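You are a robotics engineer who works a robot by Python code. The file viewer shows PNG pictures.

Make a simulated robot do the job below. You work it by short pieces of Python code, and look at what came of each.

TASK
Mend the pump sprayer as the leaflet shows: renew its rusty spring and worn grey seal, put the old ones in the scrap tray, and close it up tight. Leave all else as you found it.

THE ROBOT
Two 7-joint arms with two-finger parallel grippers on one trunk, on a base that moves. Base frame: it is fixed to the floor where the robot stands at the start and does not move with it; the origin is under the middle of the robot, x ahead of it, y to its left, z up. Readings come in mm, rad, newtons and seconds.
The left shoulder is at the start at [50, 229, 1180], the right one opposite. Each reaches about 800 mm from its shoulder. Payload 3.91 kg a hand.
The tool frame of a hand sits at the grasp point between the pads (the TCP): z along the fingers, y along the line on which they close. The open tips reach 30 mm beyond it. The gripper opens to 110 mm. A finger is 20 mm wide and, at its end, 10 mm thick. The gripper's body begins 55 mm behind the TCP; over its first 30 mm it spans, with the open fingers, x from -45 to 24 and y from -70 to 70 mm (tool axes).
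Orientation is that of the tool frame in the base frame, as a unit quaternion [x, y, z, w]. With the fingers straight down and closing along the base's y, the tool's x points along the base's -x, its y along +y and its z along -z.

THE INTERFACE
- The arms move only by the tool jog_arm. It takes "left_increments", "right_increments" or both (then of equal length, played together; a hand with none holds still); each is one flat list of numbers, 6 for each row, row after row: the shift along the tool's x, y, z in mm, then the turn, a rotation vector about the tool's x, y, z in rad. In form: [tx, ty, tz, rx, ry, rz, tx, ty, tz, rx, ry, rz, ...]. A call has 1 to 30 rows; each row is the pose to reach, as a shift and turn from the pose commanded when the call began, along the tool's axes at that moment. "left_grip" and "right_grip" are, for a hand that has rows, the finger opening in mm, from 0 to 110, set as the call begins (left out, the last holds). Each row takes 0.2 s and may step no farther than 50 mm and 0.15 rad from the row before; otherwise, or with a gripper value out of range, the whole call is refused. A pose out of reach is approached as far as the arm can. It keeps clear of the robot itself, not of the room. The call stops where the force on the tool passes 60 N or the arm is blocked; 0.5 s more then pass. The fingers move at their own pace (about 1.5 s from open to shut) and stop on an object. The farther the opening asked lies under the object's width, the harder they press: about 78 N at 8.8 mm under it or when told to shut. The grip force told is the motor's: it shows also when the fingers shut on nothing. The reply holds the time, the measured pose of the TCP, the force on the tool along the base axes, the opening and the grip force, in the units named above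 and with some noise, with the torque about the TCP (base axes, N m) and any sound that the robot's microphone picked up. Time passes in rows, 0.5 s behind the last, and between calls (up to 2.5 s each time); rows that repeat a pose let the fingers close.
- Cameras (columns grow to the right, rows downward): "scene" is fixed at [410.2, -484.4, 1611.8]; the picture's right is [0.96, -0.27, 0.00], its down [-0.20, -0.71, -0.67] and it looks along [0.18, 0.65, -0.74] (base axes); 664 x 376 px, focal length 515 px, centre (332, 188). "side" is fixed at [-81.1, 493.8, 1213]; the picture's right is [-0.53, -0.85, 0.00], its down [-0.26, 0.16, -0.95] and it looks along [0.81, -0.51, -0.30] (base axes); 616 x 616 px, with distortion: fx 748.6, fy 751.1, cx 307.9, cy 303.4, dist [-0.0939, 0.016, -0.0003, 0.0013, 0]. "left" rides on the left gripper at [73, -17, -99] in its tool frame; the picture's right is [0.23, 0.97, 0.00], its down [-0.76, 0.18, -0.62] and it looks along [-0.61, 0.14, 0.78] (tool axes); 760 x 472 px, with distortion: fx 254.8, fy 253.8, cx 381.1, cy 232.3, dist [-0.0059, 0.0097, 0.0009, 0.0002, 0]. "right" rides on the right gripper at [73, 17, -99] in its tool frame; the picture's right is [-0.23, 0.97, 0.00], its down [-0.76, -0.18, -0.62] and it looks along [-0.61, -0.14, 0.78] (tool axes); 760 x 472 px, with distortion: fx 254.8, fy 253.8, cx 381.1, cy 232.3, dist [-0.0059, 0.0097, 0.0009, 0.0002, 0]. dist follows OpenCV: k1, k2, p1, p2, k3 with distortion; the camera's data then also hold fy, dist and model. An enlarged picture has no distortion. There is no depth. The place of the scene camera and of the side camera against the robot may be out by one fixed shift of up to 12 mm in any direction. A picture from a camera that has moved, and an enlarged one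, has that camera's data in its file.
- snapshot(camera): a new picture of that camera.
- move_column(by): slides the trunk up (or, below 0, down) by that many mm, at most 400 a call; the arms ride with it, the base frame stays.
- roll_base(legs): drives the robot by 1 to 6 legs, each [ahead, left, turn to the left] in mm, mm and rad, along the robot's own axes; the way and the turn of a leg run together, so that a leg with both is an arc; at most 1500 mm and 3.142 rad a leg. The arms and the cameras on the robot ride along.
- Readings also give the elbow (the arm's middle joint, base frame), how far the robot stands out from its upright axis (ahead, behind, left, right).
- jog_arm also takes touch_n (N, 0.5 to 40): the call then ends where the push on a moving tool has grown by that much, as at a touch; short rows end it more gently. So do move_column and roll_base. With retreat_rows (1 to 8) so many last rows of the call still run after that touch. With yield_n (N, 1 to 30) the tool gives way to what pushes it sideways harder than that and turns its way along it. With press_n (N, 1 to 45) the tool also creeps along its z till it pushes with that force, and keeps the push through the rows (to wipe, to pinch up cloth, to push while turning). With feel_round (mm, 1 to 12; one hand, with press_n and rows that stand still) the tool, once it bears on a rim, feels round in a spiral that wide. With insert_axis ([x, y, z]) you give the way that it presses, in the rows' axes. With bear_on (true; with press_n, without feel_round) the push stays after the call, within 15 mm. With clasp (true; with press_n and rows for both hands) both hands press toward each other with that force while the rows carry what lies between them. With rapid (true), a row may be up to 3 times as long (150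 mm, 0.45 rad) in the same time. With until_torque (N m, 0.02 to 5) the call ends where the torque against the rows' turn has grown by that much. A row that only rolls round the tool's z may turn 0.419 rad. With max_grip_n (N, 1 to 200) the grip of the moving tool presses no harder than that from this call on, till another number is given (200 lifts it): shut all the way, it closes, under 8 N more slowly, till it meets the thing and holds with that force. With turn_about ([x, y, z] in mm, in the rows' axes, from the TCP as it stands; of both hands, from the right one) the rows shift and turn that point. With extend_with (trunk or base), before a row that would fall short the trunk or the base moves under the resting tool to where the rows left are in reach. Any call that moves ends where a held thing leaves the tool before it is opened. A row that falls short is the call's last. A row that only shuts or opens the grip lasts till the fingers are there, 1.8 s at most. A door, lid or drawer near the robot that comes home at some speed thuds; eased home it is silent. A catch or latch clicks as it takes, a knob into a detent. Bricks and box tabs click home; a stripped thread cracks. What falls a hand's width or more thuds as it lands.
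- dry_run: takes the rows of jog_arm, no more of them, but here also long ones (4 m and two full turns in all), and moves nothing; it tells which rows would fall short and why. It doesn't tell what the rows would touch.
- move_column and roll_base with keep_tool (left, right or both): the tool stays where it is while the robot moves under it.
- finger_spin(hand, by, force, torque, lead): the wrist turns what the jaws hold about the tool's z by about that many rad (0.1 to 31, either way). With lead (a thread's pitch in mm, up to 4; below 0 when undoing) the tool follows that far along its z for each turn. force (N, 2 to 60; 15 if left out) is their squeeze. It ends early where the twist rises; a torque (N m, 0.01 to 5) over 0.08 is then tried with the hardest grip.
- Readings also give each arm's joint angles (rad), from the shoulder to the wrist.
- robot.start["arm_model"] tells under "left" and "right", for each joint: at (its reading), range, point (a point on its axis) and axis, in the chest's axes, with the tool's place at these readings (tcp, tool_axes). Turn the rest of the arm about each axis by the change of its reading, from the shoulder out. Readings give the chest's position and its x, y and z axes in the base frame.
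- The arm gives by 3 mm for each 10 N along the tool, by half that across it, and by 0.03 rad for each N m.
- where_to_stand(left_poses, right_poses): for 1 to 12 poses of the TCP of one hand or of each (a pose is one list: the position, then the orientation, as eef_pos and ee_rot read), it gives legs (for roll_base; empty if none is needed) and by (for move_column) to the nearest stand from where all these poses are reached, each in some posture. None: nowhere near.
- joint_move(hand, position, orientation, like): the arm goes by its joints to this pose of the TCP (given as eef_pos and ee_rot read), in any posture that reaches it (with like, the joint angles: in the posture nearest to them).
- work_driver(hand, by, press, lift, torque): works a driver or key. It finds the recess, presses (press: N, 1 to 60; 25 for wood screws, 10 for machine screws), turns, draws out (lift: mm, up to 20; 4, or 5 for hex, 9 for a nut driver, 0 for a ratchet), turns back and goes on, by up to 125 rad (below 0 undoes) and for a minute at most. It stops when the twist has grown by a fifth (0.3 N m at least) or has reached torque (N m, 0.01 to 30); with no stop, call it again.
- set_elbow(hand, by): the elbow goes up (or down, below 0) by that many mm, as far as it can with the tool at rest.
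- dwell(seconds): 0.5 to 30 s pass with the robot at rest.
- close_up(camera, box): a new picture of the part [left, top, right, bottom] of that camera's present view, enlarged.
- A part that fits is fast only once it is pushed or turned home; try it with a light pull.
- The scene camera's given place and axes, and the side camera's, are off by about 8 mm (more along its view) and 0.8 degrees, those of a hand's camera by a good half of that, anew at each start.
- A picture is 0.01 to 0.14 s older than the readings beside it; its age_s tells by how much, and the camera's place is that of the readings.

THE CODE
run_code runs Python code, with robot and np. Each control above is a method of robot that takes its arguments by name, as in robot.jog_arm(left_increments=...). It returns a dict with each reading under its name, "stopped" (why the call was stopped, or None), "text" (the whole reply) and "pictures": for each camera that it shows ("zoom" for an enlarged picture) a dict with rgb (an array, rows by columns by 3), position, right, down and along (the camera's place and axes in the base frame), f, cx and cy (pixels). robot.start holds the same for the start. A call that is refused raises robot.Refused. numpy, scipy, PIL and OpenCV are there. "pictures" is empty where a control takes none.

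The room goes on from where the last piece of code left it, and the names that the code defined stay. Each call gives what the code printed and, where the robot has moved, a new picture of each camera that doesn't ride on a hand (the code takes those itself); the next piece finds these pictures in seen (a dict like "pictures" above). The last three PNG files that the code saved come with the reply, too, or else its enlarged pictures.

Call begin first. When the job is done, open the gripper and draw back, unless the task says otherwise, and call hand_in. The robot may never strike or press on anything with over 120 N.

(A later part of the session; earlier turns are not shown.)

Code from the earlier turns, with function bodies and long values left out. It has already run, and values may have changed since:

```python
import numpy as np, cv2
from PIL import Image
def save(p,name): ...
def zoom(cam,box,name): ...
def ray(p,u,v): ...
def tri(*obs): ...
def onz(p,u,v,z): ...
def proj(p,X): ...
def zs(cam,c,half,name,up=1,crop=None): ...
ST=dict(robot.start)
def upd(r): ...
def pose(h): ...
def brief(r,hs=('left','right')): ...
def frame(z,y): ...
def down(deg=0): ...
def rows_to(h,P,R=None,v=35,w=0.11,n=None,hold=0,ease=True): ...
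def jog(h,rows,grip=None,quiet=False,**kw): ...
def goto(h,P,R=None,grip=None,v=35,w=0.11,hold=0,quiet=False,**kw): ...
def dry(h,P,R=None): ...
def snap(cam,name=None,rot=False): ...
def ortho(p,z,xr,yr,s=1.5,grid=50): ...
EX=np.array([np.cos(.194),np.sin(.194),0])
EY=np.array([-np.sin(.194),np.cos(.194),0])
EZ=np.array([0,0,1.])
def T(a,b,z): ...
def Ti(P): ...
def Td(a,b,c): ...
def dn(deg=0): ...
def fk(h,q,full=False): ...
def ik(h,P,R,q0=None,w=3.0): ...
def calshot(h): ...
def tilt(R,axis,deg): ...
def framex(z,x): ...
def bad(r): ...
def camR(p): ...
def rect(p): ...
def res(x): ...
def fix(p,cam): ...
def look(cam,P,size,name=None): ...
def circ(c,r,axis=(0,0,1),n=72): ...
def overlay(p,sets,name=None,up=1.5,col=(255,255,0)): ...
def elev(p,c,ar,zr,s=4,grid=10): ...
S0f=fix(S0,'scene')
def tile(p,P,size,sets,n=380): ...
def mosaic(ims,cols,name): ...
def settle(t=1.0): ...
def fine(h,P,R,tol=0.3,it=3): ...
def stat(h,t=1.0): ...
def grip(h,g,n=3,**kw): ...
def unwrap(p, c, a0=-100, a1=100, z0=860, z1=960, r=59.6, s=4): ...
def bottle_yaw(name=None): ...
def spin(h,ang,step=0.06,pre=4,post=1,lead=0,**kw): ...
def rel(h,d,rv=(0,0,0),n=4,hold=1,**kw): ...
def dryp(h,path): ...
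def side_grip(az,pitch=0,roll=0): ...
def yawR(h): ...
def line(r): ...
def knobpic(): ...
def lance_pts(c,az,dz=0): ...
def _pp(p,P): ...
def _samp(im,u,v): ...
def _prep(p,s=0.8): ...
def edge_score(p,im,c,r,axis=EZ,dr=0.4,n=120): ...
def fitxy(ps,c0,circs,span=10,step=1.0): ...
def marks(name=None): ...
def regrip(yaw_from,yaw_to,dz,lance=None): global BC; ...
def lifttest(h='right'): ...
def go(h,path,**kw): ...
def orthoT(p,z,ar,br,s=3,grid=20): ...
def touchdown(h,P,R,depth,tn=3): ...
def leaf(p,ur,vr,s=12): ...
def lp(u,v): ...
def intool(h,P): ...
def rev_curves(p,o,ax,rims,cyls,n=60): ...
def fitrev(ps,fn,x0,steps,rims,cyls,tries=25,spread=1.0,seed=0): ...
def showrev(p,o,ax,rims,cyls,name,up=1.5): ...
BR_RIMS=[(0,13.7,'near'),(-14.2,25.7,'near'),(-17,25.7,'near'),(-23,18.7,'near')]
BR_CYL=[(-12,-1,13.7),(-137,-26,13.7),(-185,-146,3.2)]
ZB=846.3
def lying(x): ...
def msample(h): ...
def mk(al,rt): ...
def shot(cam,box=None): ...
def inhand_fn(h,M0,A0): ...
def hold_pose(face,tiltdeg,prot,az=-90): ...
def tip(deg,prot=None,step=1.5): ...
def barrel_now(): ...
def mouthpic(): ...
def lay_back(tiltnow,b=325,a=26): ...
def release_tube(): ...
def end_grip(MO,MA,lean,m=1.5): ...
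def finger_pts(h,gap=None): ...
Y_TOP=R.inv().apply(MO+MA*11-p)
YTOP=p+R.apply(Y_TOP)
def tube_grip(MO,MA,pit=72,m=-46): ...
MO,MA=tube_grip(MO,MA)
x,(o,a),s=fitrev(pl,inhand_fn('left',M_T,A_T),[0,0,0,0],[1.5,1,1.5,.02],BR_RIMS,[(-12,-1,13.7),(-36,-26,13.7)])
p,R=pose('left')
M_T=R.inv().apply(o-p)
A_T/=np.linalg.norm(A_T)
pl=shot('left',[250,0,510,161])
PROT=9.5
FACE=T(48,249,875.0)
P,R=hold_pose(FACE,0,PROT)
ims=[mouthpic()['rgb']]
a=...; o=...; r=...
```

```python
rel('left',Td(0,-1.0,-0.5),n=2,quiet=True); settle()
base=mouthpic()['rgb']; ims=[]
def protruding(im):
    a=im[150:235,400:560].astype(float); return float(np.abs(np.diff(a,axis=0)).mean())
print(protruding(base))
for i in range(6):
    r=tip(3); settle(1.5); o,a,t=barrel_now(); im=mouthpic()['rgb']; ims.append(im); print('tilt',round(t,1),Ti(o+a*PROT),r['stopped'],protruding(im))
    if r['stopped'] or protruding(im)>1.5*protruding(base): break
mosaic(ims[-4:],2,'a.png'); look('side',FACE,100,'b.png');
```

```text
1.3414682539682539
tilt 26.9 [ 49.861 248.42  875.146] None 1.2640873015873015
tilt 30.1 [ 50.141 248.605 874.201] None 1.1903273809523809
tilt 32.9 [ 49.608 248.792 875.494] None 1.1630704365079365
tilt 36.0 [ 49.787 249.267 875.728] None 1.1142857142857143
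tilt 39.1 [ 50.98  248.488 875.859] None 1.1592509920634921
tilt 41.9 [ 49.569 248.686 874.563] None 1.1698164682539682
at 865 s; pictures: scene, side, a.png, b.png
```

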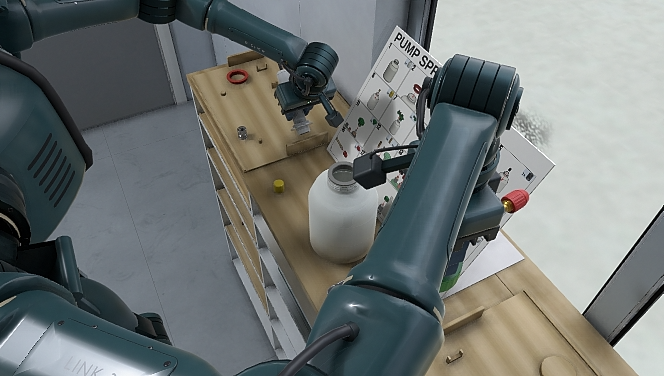

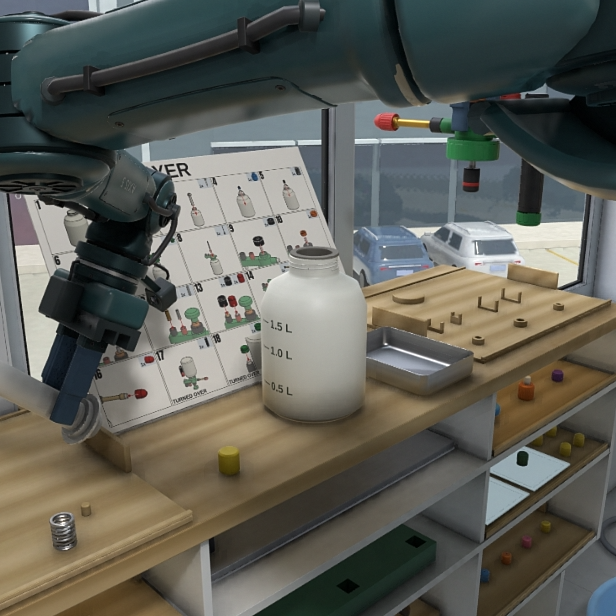

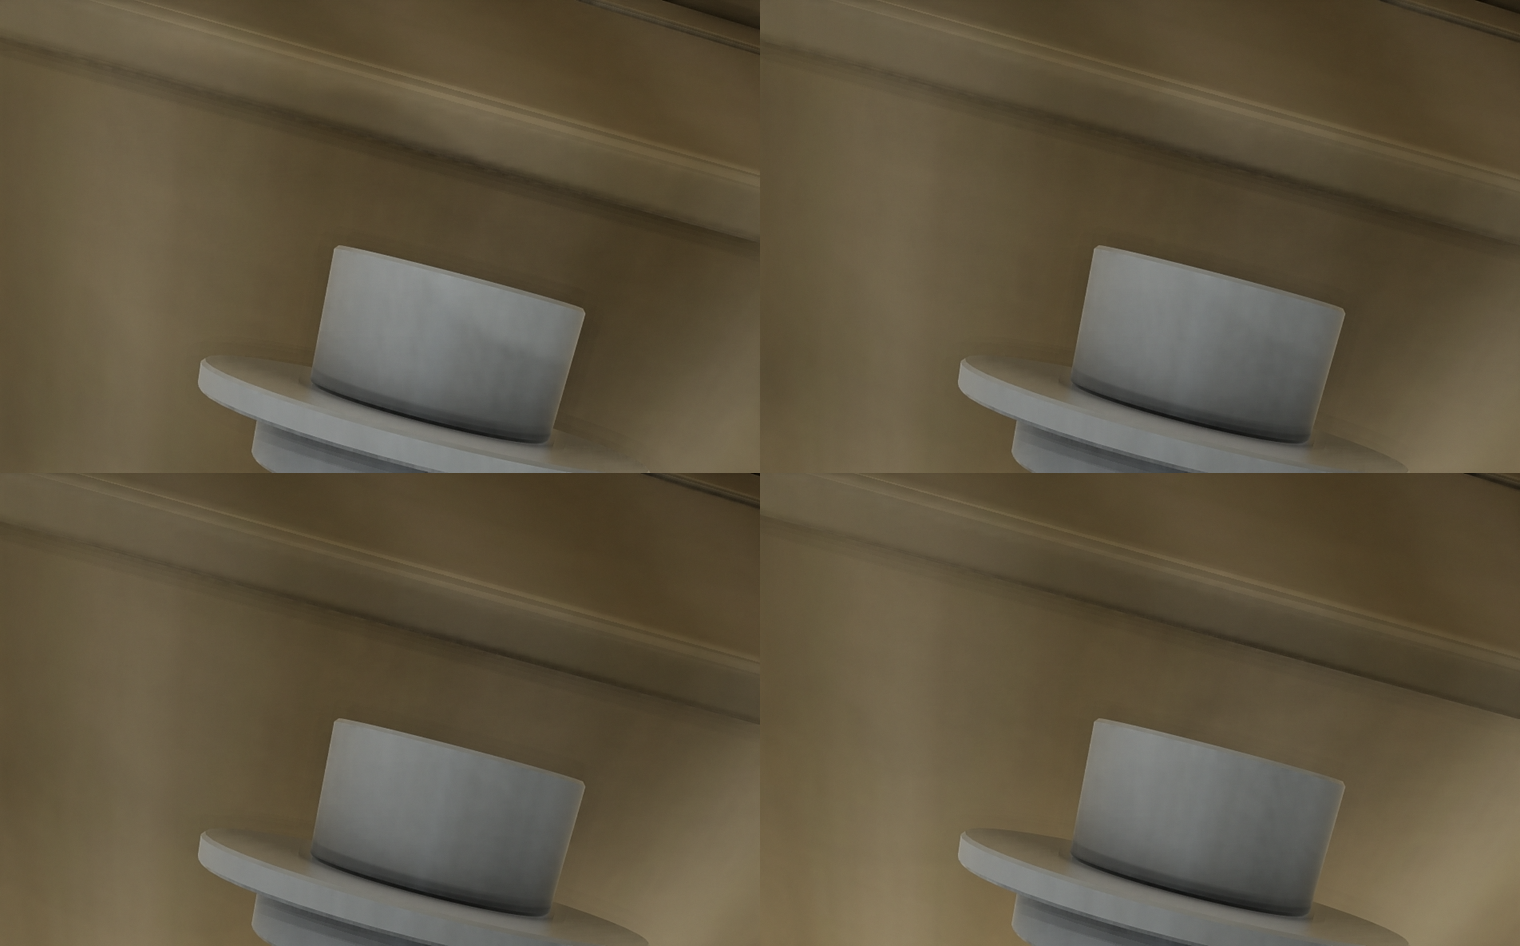

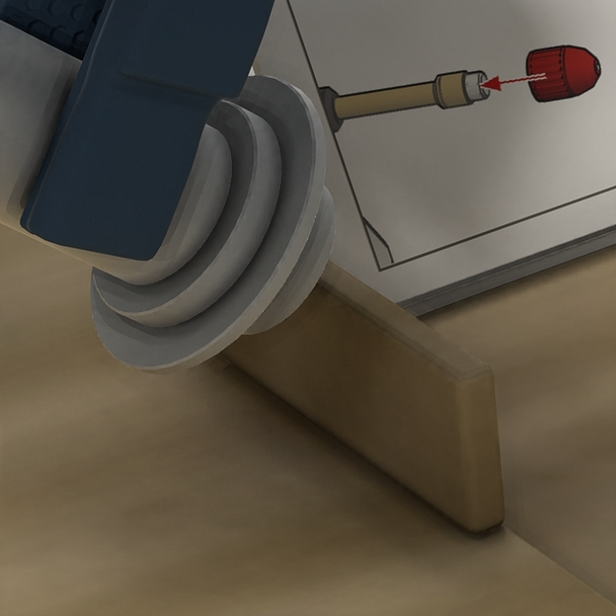

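```python
print(ST['left_joint angles'])
q=None
for t in (45,50,55,60,65,70,80,90):
    P,R=hold_pose(FACE,t,PROT); q,e=ik('left',P,R,q); pts=fk('left',q,True)[2]
    print(t,q,e,'cam',Ti(P+R.apply([73,-17,-99])),'wrist',Ti(pts[5]),'elbow',Ti(pts[3]))
```

```text
[1.377, 0.417, -1.773, 1.166, -1.977, 1.621, -0.74]
45 [ 1.381  0.395 -1.797  1.172 -2.002  1.652 -0.712] 0.0 cam [ 64.891 162.743 976.854] wrist [  47.913  175.537 1092.806] elbow [-161.816  365.537 1194.47 ]
50 [ 1.383  0.338 -1.831  1.134 -2.029  1.704 -0.693] 0.0 cam [ 64.891 154.194 968.948] wrist [  47.908  156.835 1085.577] elbow [-156.733  348.957 1193.434]
55 [ 1.381  0.279 -1.866  1.087 -2.053  1.754 -0.681] 0.0 cam [ 64.891 146.367 960.328] wrist [  47.906  138.834 1076.743] elbow [-152.691  331.393 1191.212]
60 [ 1.374  0.218 -1.901  1.031 -2.077  1.8   -0.675] 0.0 cam [ 64.891 139.32  951.058] wrist [  47.905  121.671 1066.375] elbow [-149.886  312.932 1187.701]
65 [ 1.361  0.155 -1.938  0.965 -2.101  1.843 -0.678] 0.0 cam [ 64.891 133.109 941.21 ] wrist [  47.903  105.478 1054.55 ] elbow [-148.524  293.616 1182.777]
70 [ 1.343  0.088 -1.977  0.886 -2.125  1.881 -0.688] 0.0 cam [ 64.891 127.779 930.857] wrist [  47.901   90.378 1041.36 ] elbow [-148.864  273.415 1176.275]
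80 [ 1.282 -0.056 -2.064  0.677 -2.183  1.937 -0.742] 0.0 cam [ 64.891 119.921 908.959] wrist [  47.876   63.914 1011.306] elbow [-156.424  229.416 1157.225]
90 [ 1.135 -0.274 -2.181  0.24  -2.282  1.909 -0.905] 0.4 cam [ 64.891 115.986 886.029] wrist [ 47.511  43.196 977.314] elbow [-187.854  164.613 1119.736]
at 865 s; pictures: none, as the robot has not moved
```

```python
ims=[]
for i in range(5):
    r=tip(4); settle(1.5); o,a,t=barrel_now(); im=mouthpic()['rgb']; ims.append(im); print('tilt',round(t,1),Ti(o+a*PROT),r['stopped'],protruding(im),ST['left_joint angles'][5])
    if bad(r) or 'leant' in r['text'] or protruding(im)>1.9: break
mosaic(ims[-4:],2,'a.png'); look('side',FACE,100,'b.png');
```

```text
tilt 46.2 [ 49.761 247.326 875.662] None 1.405828373015873 1.665
tilt 50.0 [ 49.169 249.28  875.504] None 1.507217261904762 1.705
tilt 54.1 [ 49.081 248.454 874.666] None 1.5491071428571428 1.742
tilt 58.0 [ 50.952 248.693 874.025] None 1.6393849206349207 1.78
tilt 62.0 [ 49.547 248.324 875.248] None 1.6683779761904762 1.813
at 878 s; pictures: scene, side, a.png, b.png
```

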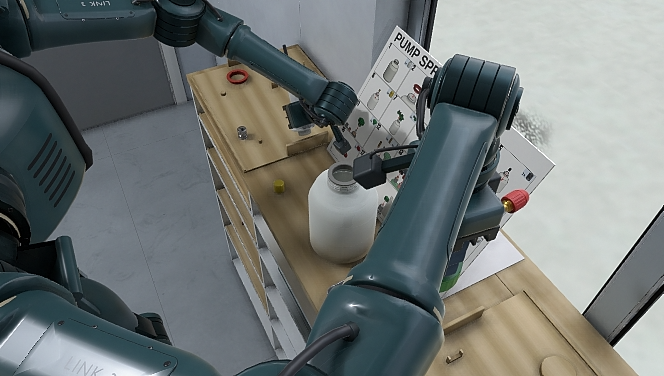

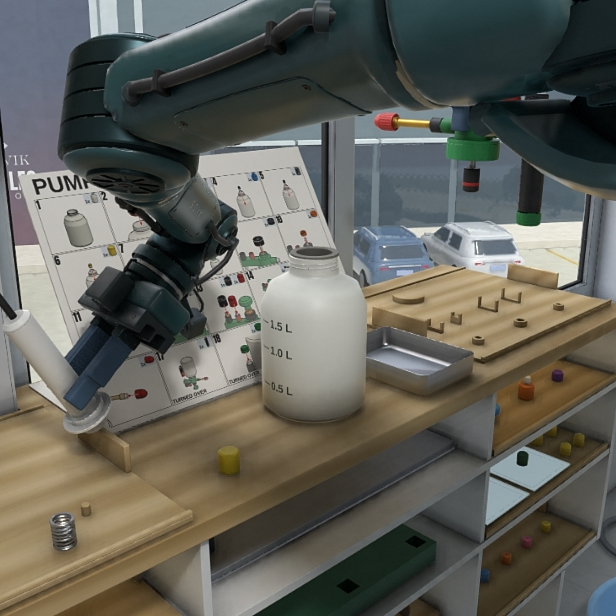

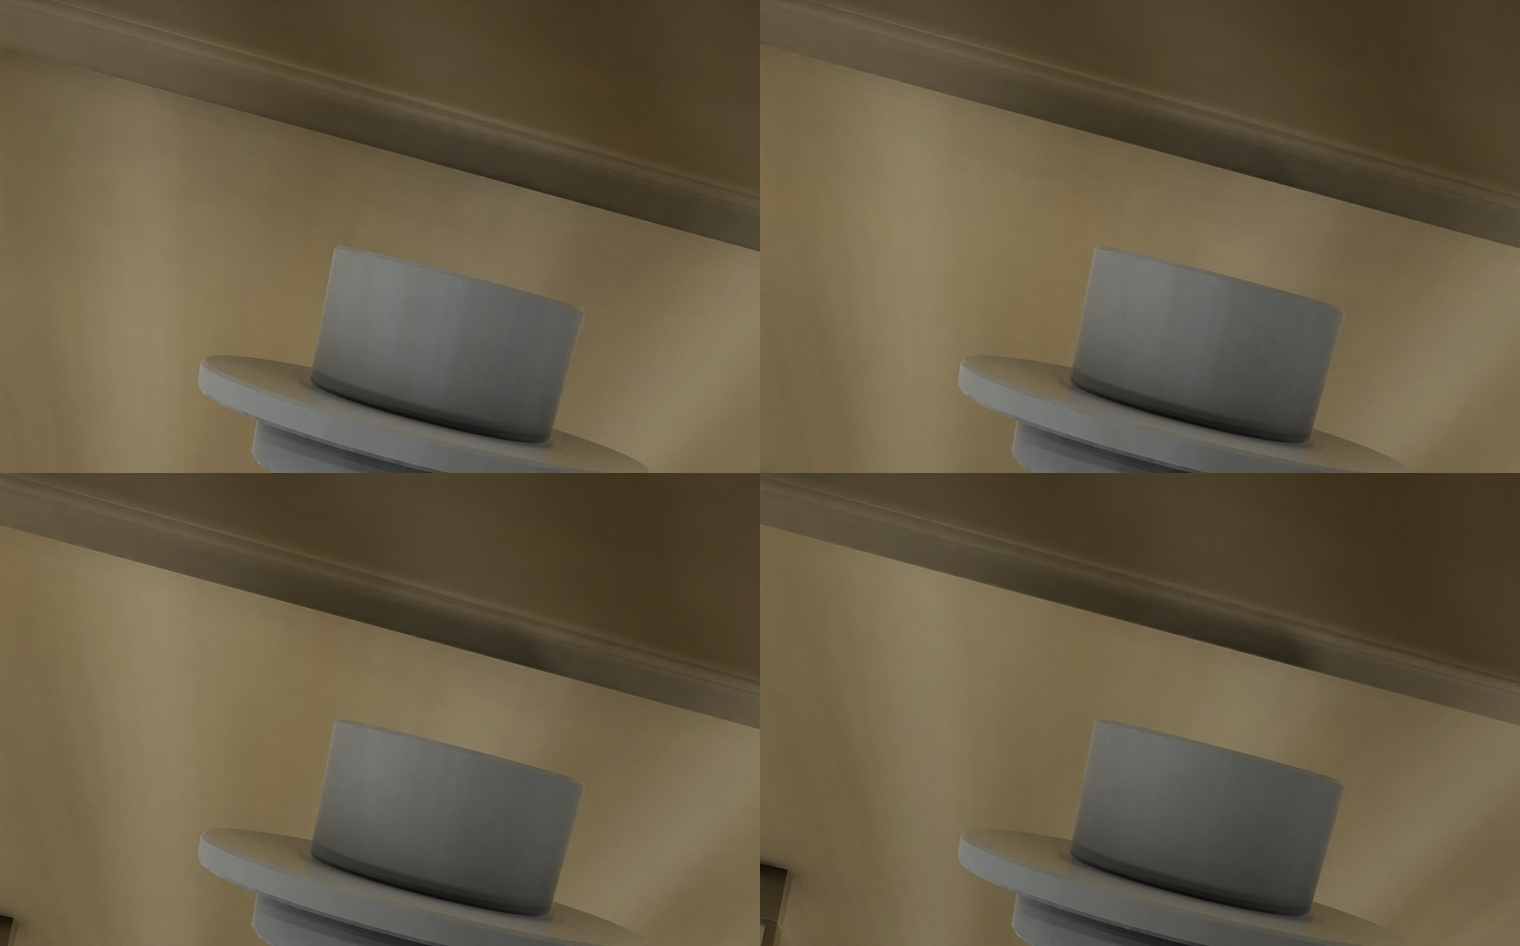

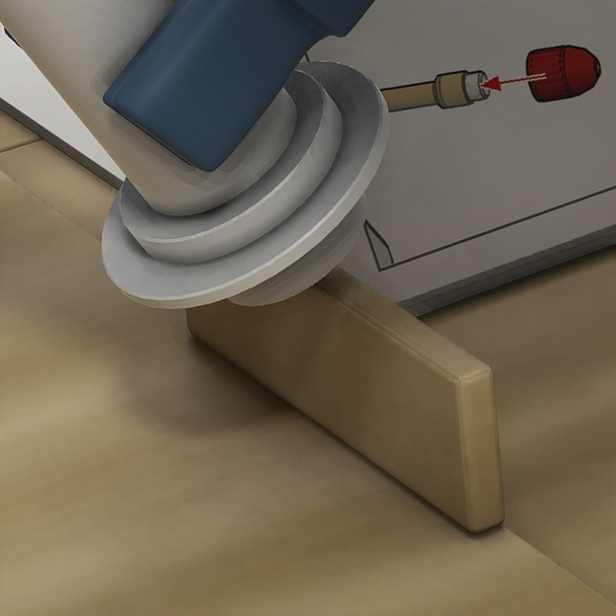

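```python
tip(-30); tip(-32); settle(); print(barrel_now()[2]); i0=mouthpic()['rgb']
rel('left',Td(0,15,20),n=5,quiet=True)
def aim_mouth(M,target):
    d=target-M; d/=np.linalg.norm(d); az=np.degrees(np.arctan2(d@EY,d@EX)); t=-np.degrees(np.arcsin(d[2]))
    return hold_pose(M,t,0,az)
SP=S0f['position']; print(Ti(SP))
M=T(0,300,1030)
go('left',[hold_pose(T(30,300,960),-5,0),aim_mouth(M,SP)],v=20,w=0.07); stat('left')
o,a,t=barrel_now(); pS=look('scene',o,50)
im=pS['rgb'].astype(float)/255; Image.fromarray((np.clip(im**0.5,0,1)*255).astype('u1')).resize((1328,752),Image.LANCZOS).save('a.png')
```

```text
0.24354724039196207
[-277.123 -504.322 1620.303]
left T [  17.7  352.3 1017. ] z [-0.236 -0.696 -0.678] yaw 71.3 F [ 0.09 -0.23 -0.44] Tq [-0.02, 0.02, 0.02] gap 26.8 53.6
at 894 s; pictures: scene, side, a.png
```

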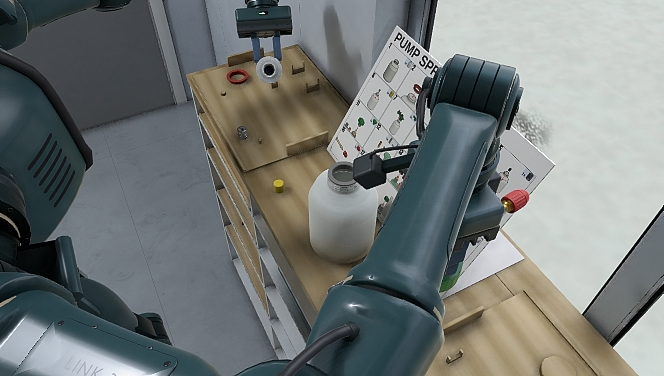

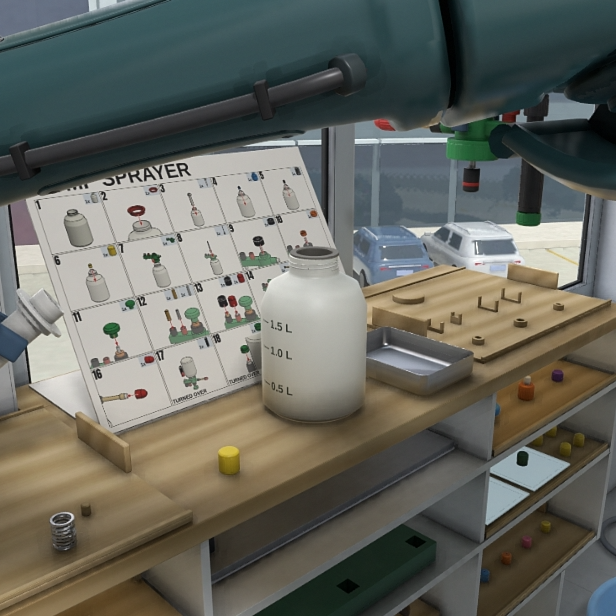

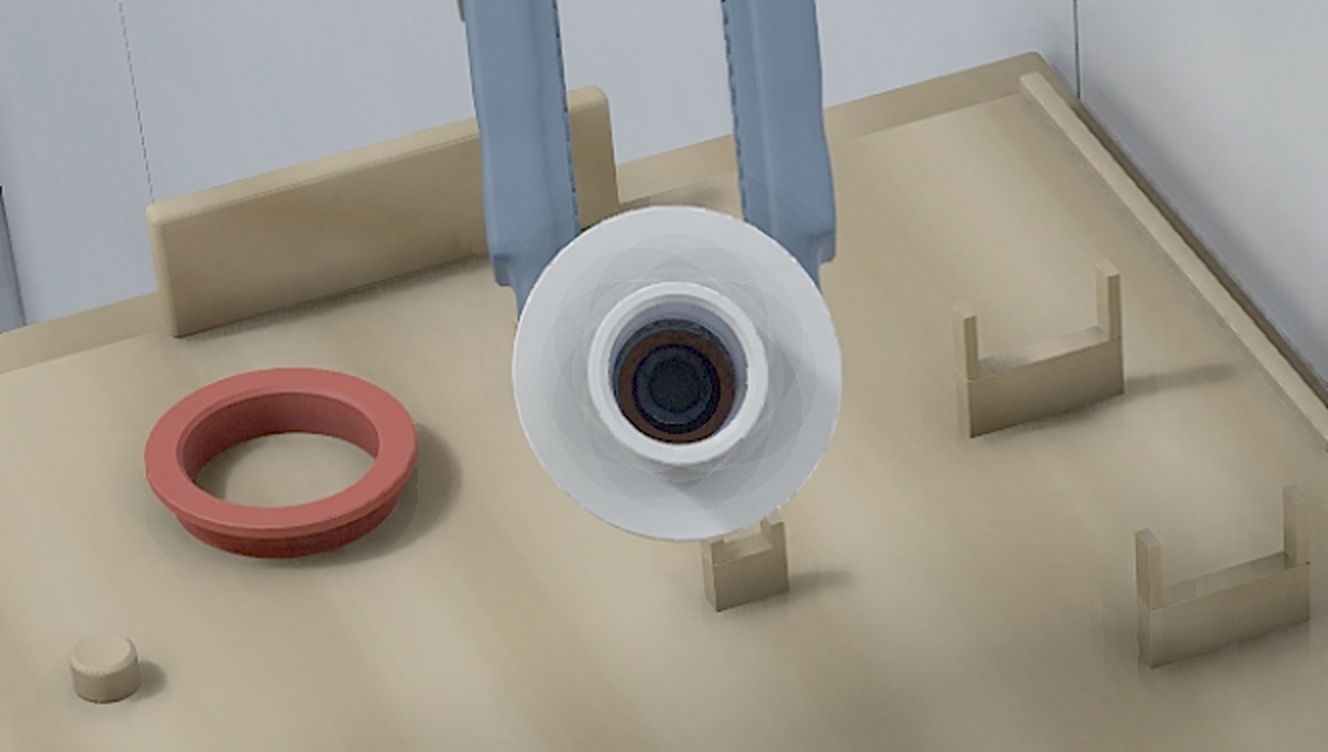

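```python
go('left',[hold_pose(T(26,320,950),-8,0),hold_pose(T(26,320,ZB+27.3+7),-5.7,0)],v=15,w=0.07); settle()
r=rel('left',[0,0,-12],n=14,hold=0,touch_n=1.2,quiet=True); print('touch',bool(r['stopped'])); stat('left'); print('mouth',Ti(barrel_now()[0]))
MO,MA=release_tube()
R=side_grip(-90,46); zt=R.apply([0,0,1]); P=MO+MA*(-48)-zt*19
dryp('left',[(P-zt*30+EZ*40,R),(P,R)])
go('left',[(P+EZ*55,R)],grip=46); settle()
pl=shot('left',[260,30,500,180]); x=[Ti(MO)[0],Ti(MO)[1],-90]
x,(MO,MA),s=fitrev(pl,lying,x,[3,3,1.5],BR_RIMS,[(-80,-26,13.7)]); print(x,s); showrev(pl,MO,MA,BR_RIMS,BR_CYL[:2],'c.png');
```

```text
touch True
left T [ 26.7 372.9 887.2] z [-0.003 -0.307 -0.952] yaw 89.9 F [-0.09 -0.59  0.68] Tq [0.07, 0.04, -0.01] gap 26.8 53.7
mouth [ 26.593 319.928 871.54 ]
dry left every row is in reach
[ 24.933 319.704 -90.501] 1.0569090843200684
at 911 s; pictures: scene, side, c.png
```

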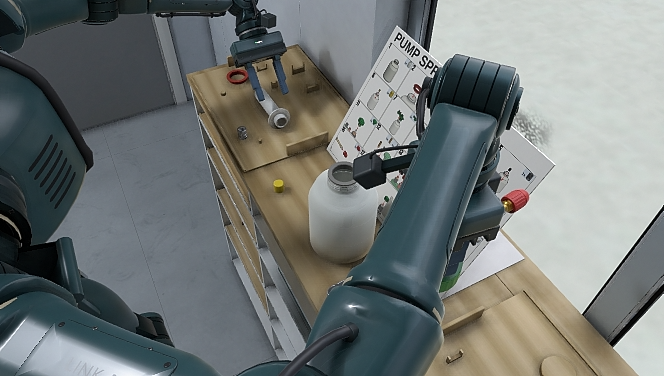

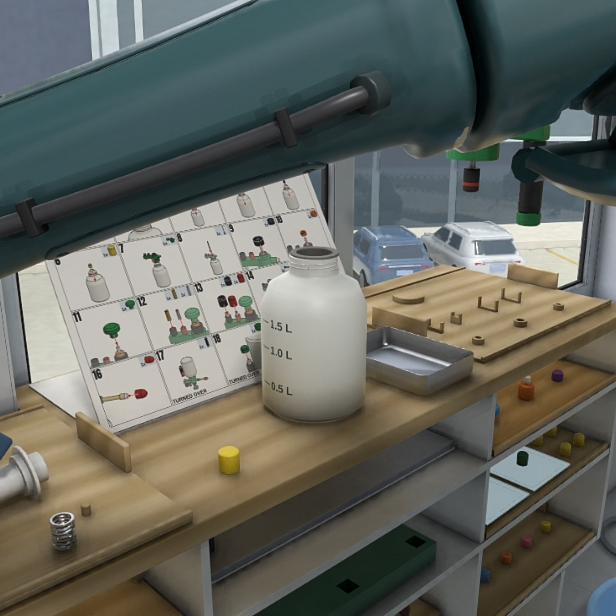

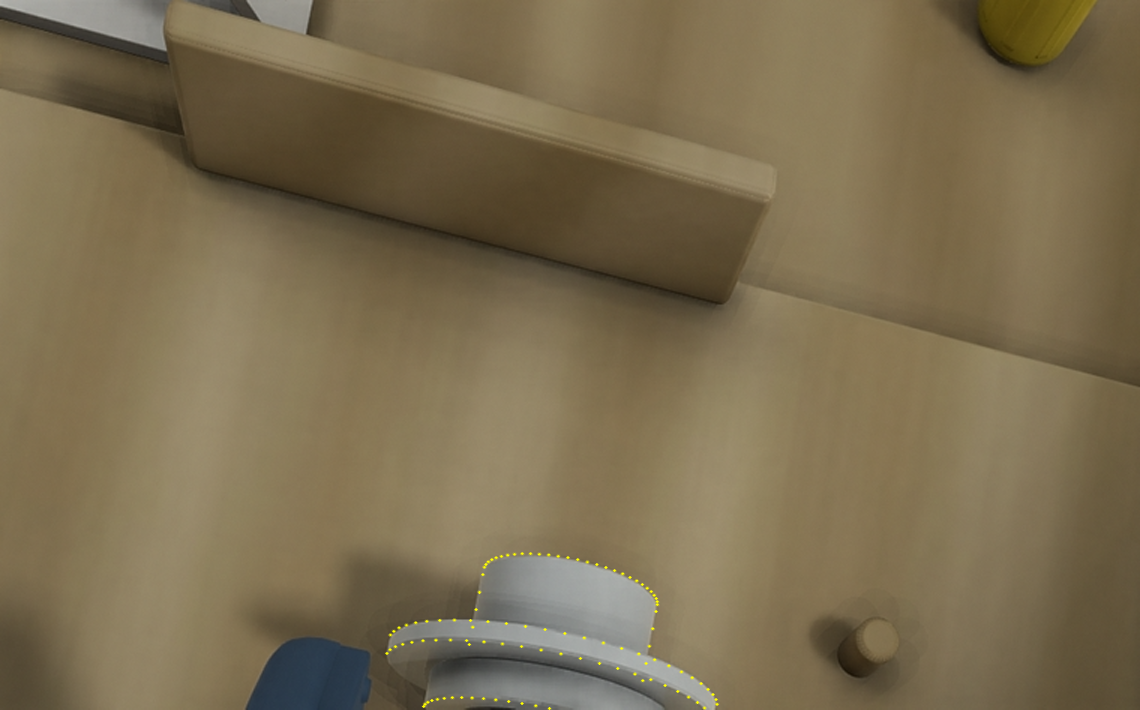

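```python
R=side_grip(x[2],46); zt=R.apply([0,0,1]); P=MO+MA*(-48)-zt*19
r=goto('left',P,R,v=5,touch_n=2.5,quiet=True); print(r['stopped'])
grip('left',10,n=6,max_grip_n=70,quiet=True); stat('left')
p,R=pose('left'); M_T=R.inv().apply(MO-p); A_T=R.inv().apply(MA); print(M_T,A_T)
rel('left',[0,0,22],n=5,quiet=True); settle()
pl=shot('left',[290,70,470,182])
x,(o,a),s=fitrev(pl,inhand_fn('left',M_T,A_T),[0,0,0,0],[1.5,1,1.5,.02],BR_RIMS,[(-6,-1,13.7),(-36,-26,13.7)]); print(x,s)
showrev(pl,o,a,BR_RIMS,BR_CYL[:2],'a.png')
p,R=pose('left'); M_T=R.inv().apply(o-p); A_T=R.inv().apply(a); A_T/=np.linalg.norm(A_T); print('mouth in tool',M_T,A_T)
P,R=hold_pose(T(48,268,888),0,9); go('left',[(P,R)],v=10,w=0.05); stat('left')
pl=shot('left',[250,0,510,161]); Image.fromarray(orthoT(pl,875,(-10,110),(230,320),6,10)).save('b.png')
q=None
for t in (60,75,90,95):
    P,R=hold_pose(FACE,t,PROT); q,e=ik('left',P,R,q); pts=fk('left',q,True)[2]
    print(t,q,e,'cam',Ti(P+R.apply([73,-17,-99])),'wrist',Ti(pts[5]),'elbow',Ti(pts[3]))
```

```text
None
left T [ 24.7 382.  882.6] z [-0.005 -0.691 -0.723] yaw 89.7 F [0.1  0.03 0.25] Tq [0.02, 0.01, -0.01] gap 26.4 69.0
[38.833 -0.524 49.54 ] [0.788 0.005 0.615]
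[-2.228  0.498  0.749  0.015] 1.6233669519424438
mouth in tool [36.605 -0.026 50.288] [0.779 0.005 0.627]
left T [ 48.5 337.2 903.3] z [ 0.003 -0.626 -0.78 ] yaw 89.9 F [ 0.18 -0.07 -0.51] Tq [0.0, -0.02, 0.0] gap 26.4 68.7
60 [ 1.366  0.486 -1.663  1.245 -1.945  1.601 -0.762] 0.1 cam [  65.017  165.878 1009.283] wrist [  48.108  201.088 1120.51 ] elbow [-172.663  392.115 1192.558]
75 [ 1.382  0.311 -1.77   1.137 -2.036  1.751 -0.69 ] 0.0 cam [ 65.017 133.955 983.194] wrist [  48.028  139.158 1099.74 ] elbow [-154.794  341.241 1191.649]
90 [ 1.355  0.113 -1.884  0.94  -2.114  1.876 -0.684] 0.0 cam [ 65.017 109.872 949.732] wrist [  48.014   84.741 1063.659] elbow [-148.22   280.959 1179.469]
95 [ 1.334  0.041 -1.926  0.848 -2.141  1.907 -0.7  ] 0.0 cam [ 65.017 103.889 937.321] wrist [  48.025   68.918 1048.619] elbow [-149.691  258.749 1172.286]
at 921 s; pictures: scene, side, a.png, b.png
```

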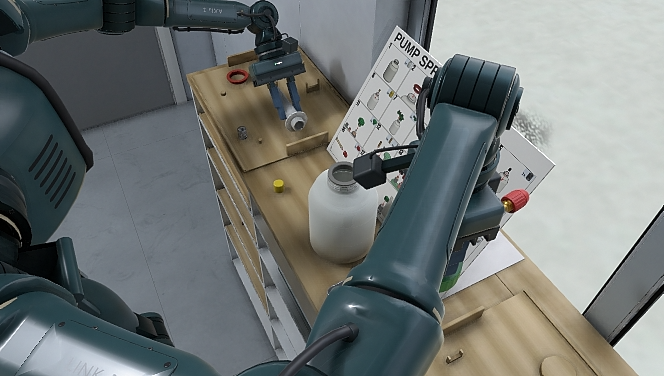

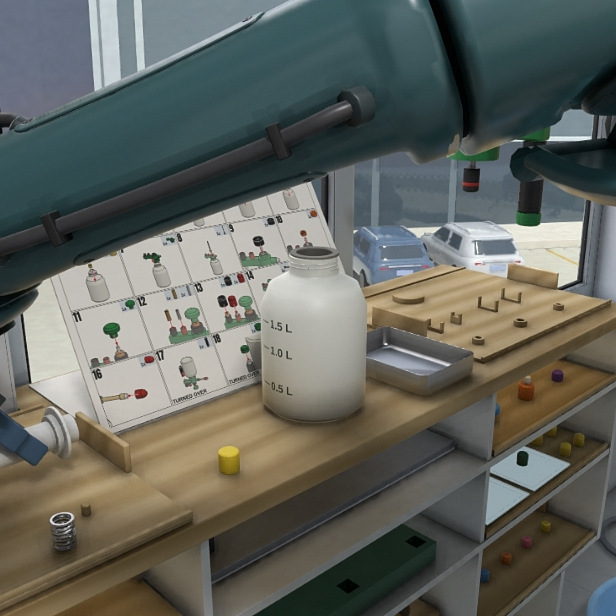

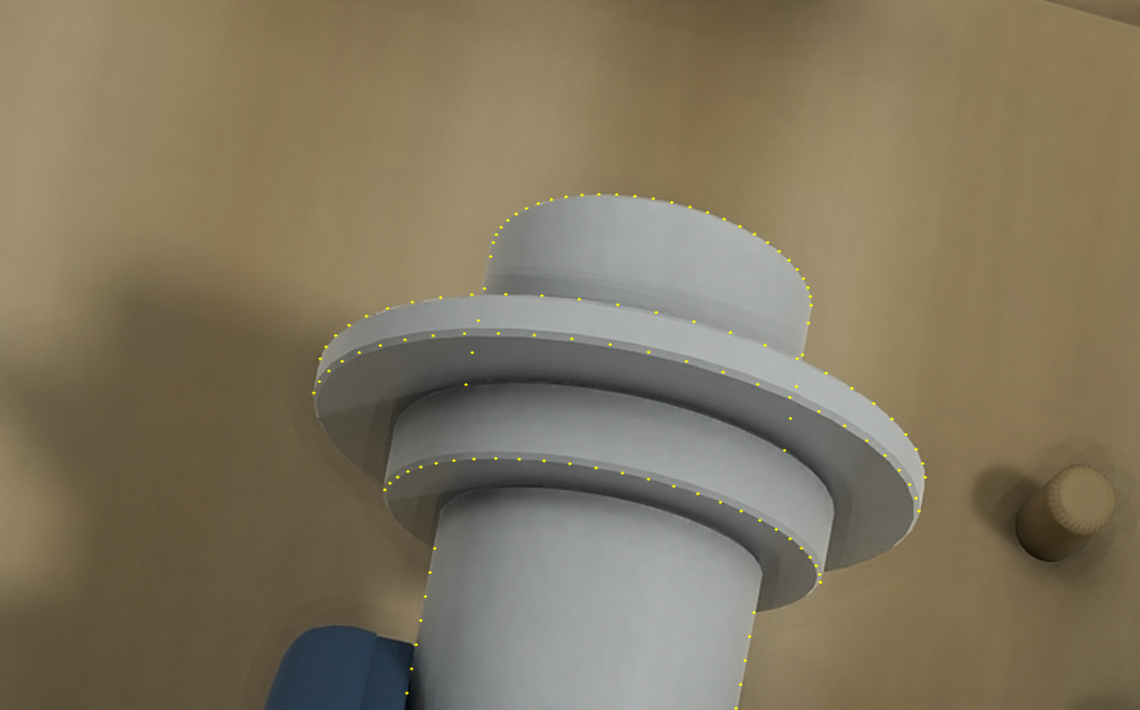

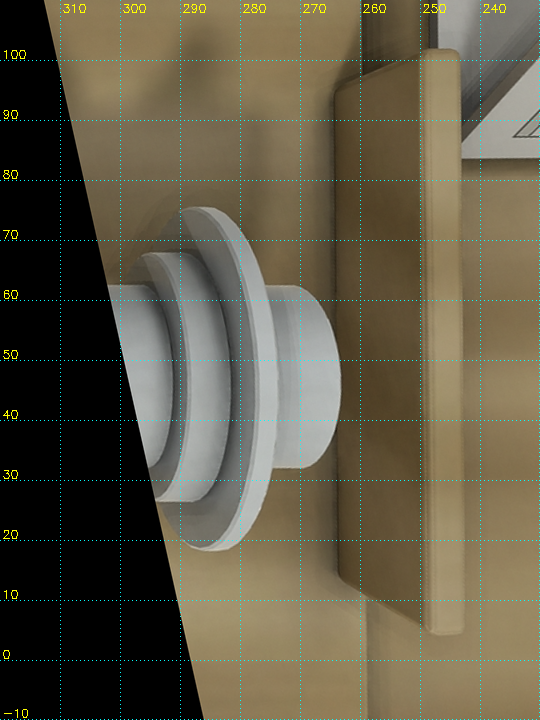

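```python
PROT=8.5; FACE=T(57,248.5,875.0)
P,R=hold_pose(FACE,0,PROT); r=goto('left',P,R,v=4,touch_n=2,quiet=True); print(r['stopped']); stat('left')
def mouthpic(): return shot('left',[290,60,470,172])
ims=[]
for d in (30,25,10,8,8,8):
    r=tip(d); settle(); o,a,t=barrel_now(); print('tilt',round(t,1),Ti(o+a*PROT),ST['left_mean force'],r['stopped']); ims.append(mouthpic()['rgb'])
    if bad(r) or 'leant' in r['text']: print(r['text']); break
mosaic(ims,2,'a.png'); look('side',FACE,100,'b.png');
```

```text
None
left T [ 56.5 317.5 892.1] z [ 0.001 -0.627 -0.779] yaw 90.2 F [ 0.18 -0.22 -0.58] Tq [0.0, 0.0, 0.02] gap 26.4 69.0
tilt 29.9 [ 57.956 248.099 876.664] [-0.18, -0.18, -0.1] None
tilt 54.8 [ 56.575 249.178 874.54 ] [-0.2, 0.39, 0.04] None
tilt 64.8 [ 56.09  249.181 875.875] [-0.45, 0.16, -0.73] None
tilt 73.1 [ 58.058 248.334 875.3  ] [0.12, 0.22, -0.82] None
tilt 80.6 [ 57.694 248.531 876.43 ] [-0.14, -0.27, -0.57] None
tilt 88.8 [ 58.181 248.081 875.884] [-0.22, -0.04, 0.02] None
at 946 s; pictures: scene, side, a.png, b.png
```

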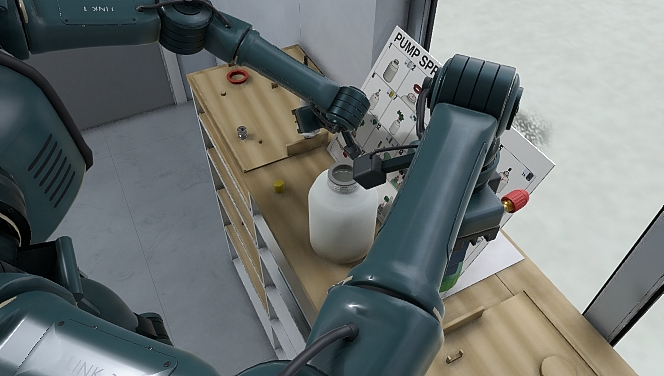

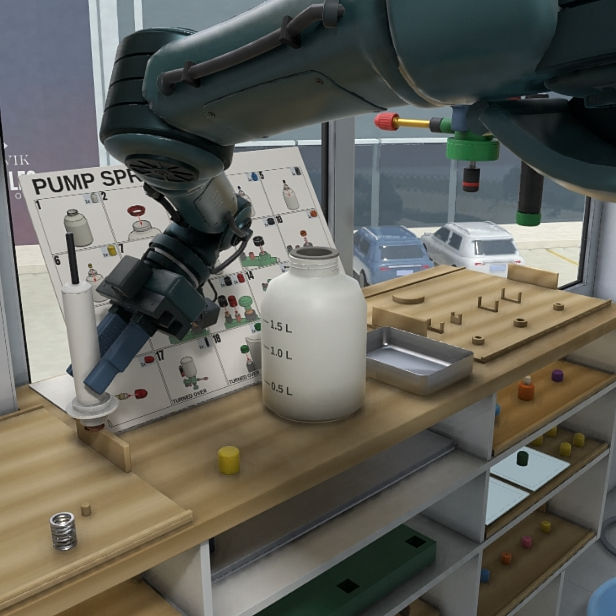

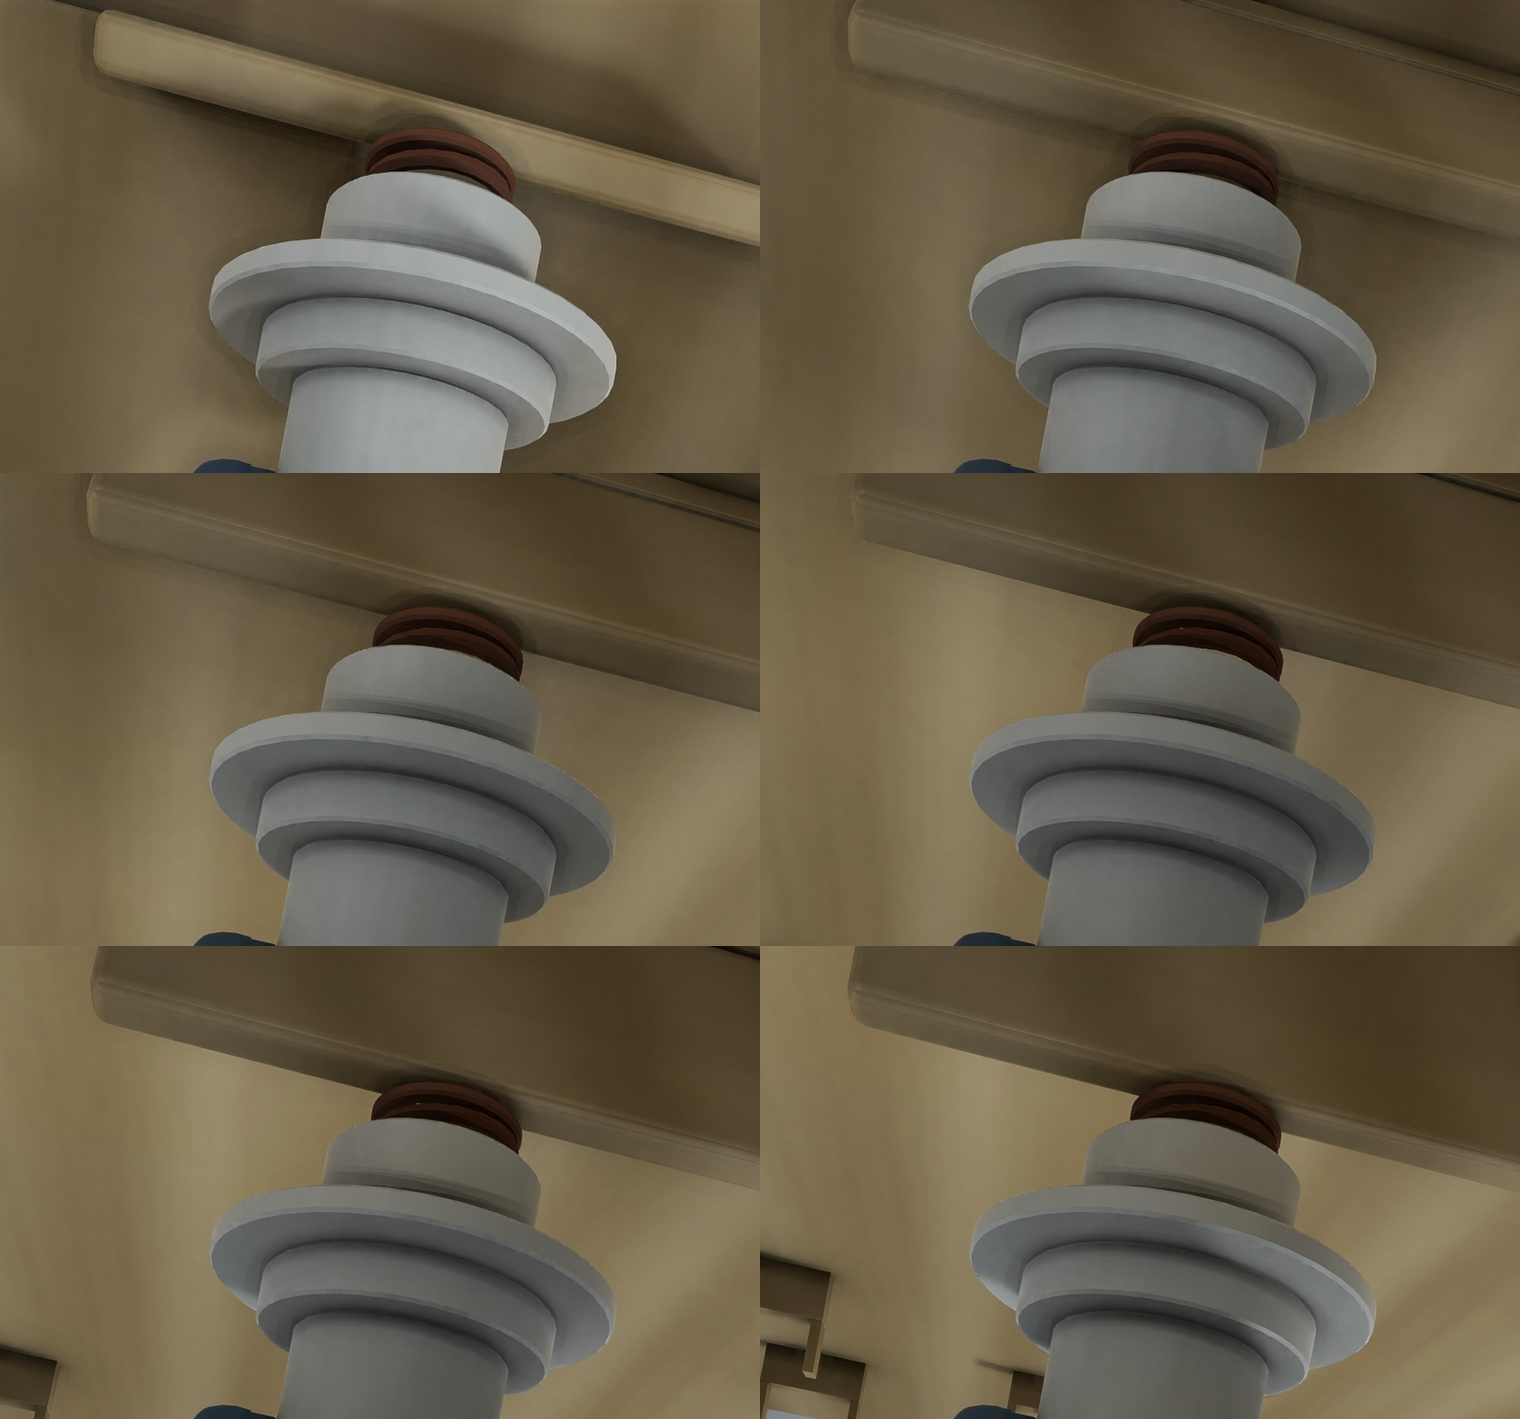

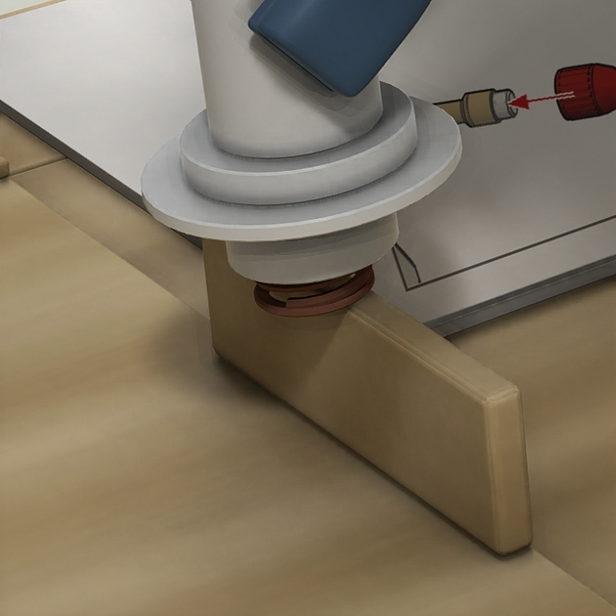

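```python
tip(-30); tip(-27); settle(); o,a,t=barrel_now(); print(t); ims=[mouthpic()['rgb']]
rel('left',-a*2.5,n=4,quiet=True); PROT+=2.5; settle(); ims.append(mouthpic()['rgb'])
ims+=lay_back(t); mosaic(ims,2,'a.png'); look('side',barrel_now()[0],80,'b.png');
```

```text
32.05310245793987
tilt -0.1 [-0.17, -0.04, -0.42]
touch True
left T [ 26.3 386.4 885.5] z [ 0.007 -0.702 -0.712] yaw 90.4 F [0.1  0.28 0.18] Tq [0.05, -0.02, -0.01] gap 26.4 69.0
mouth [ 26.74  325.006 875.418]
at 974 s; pictures: scene, side, a.png, b.png
```

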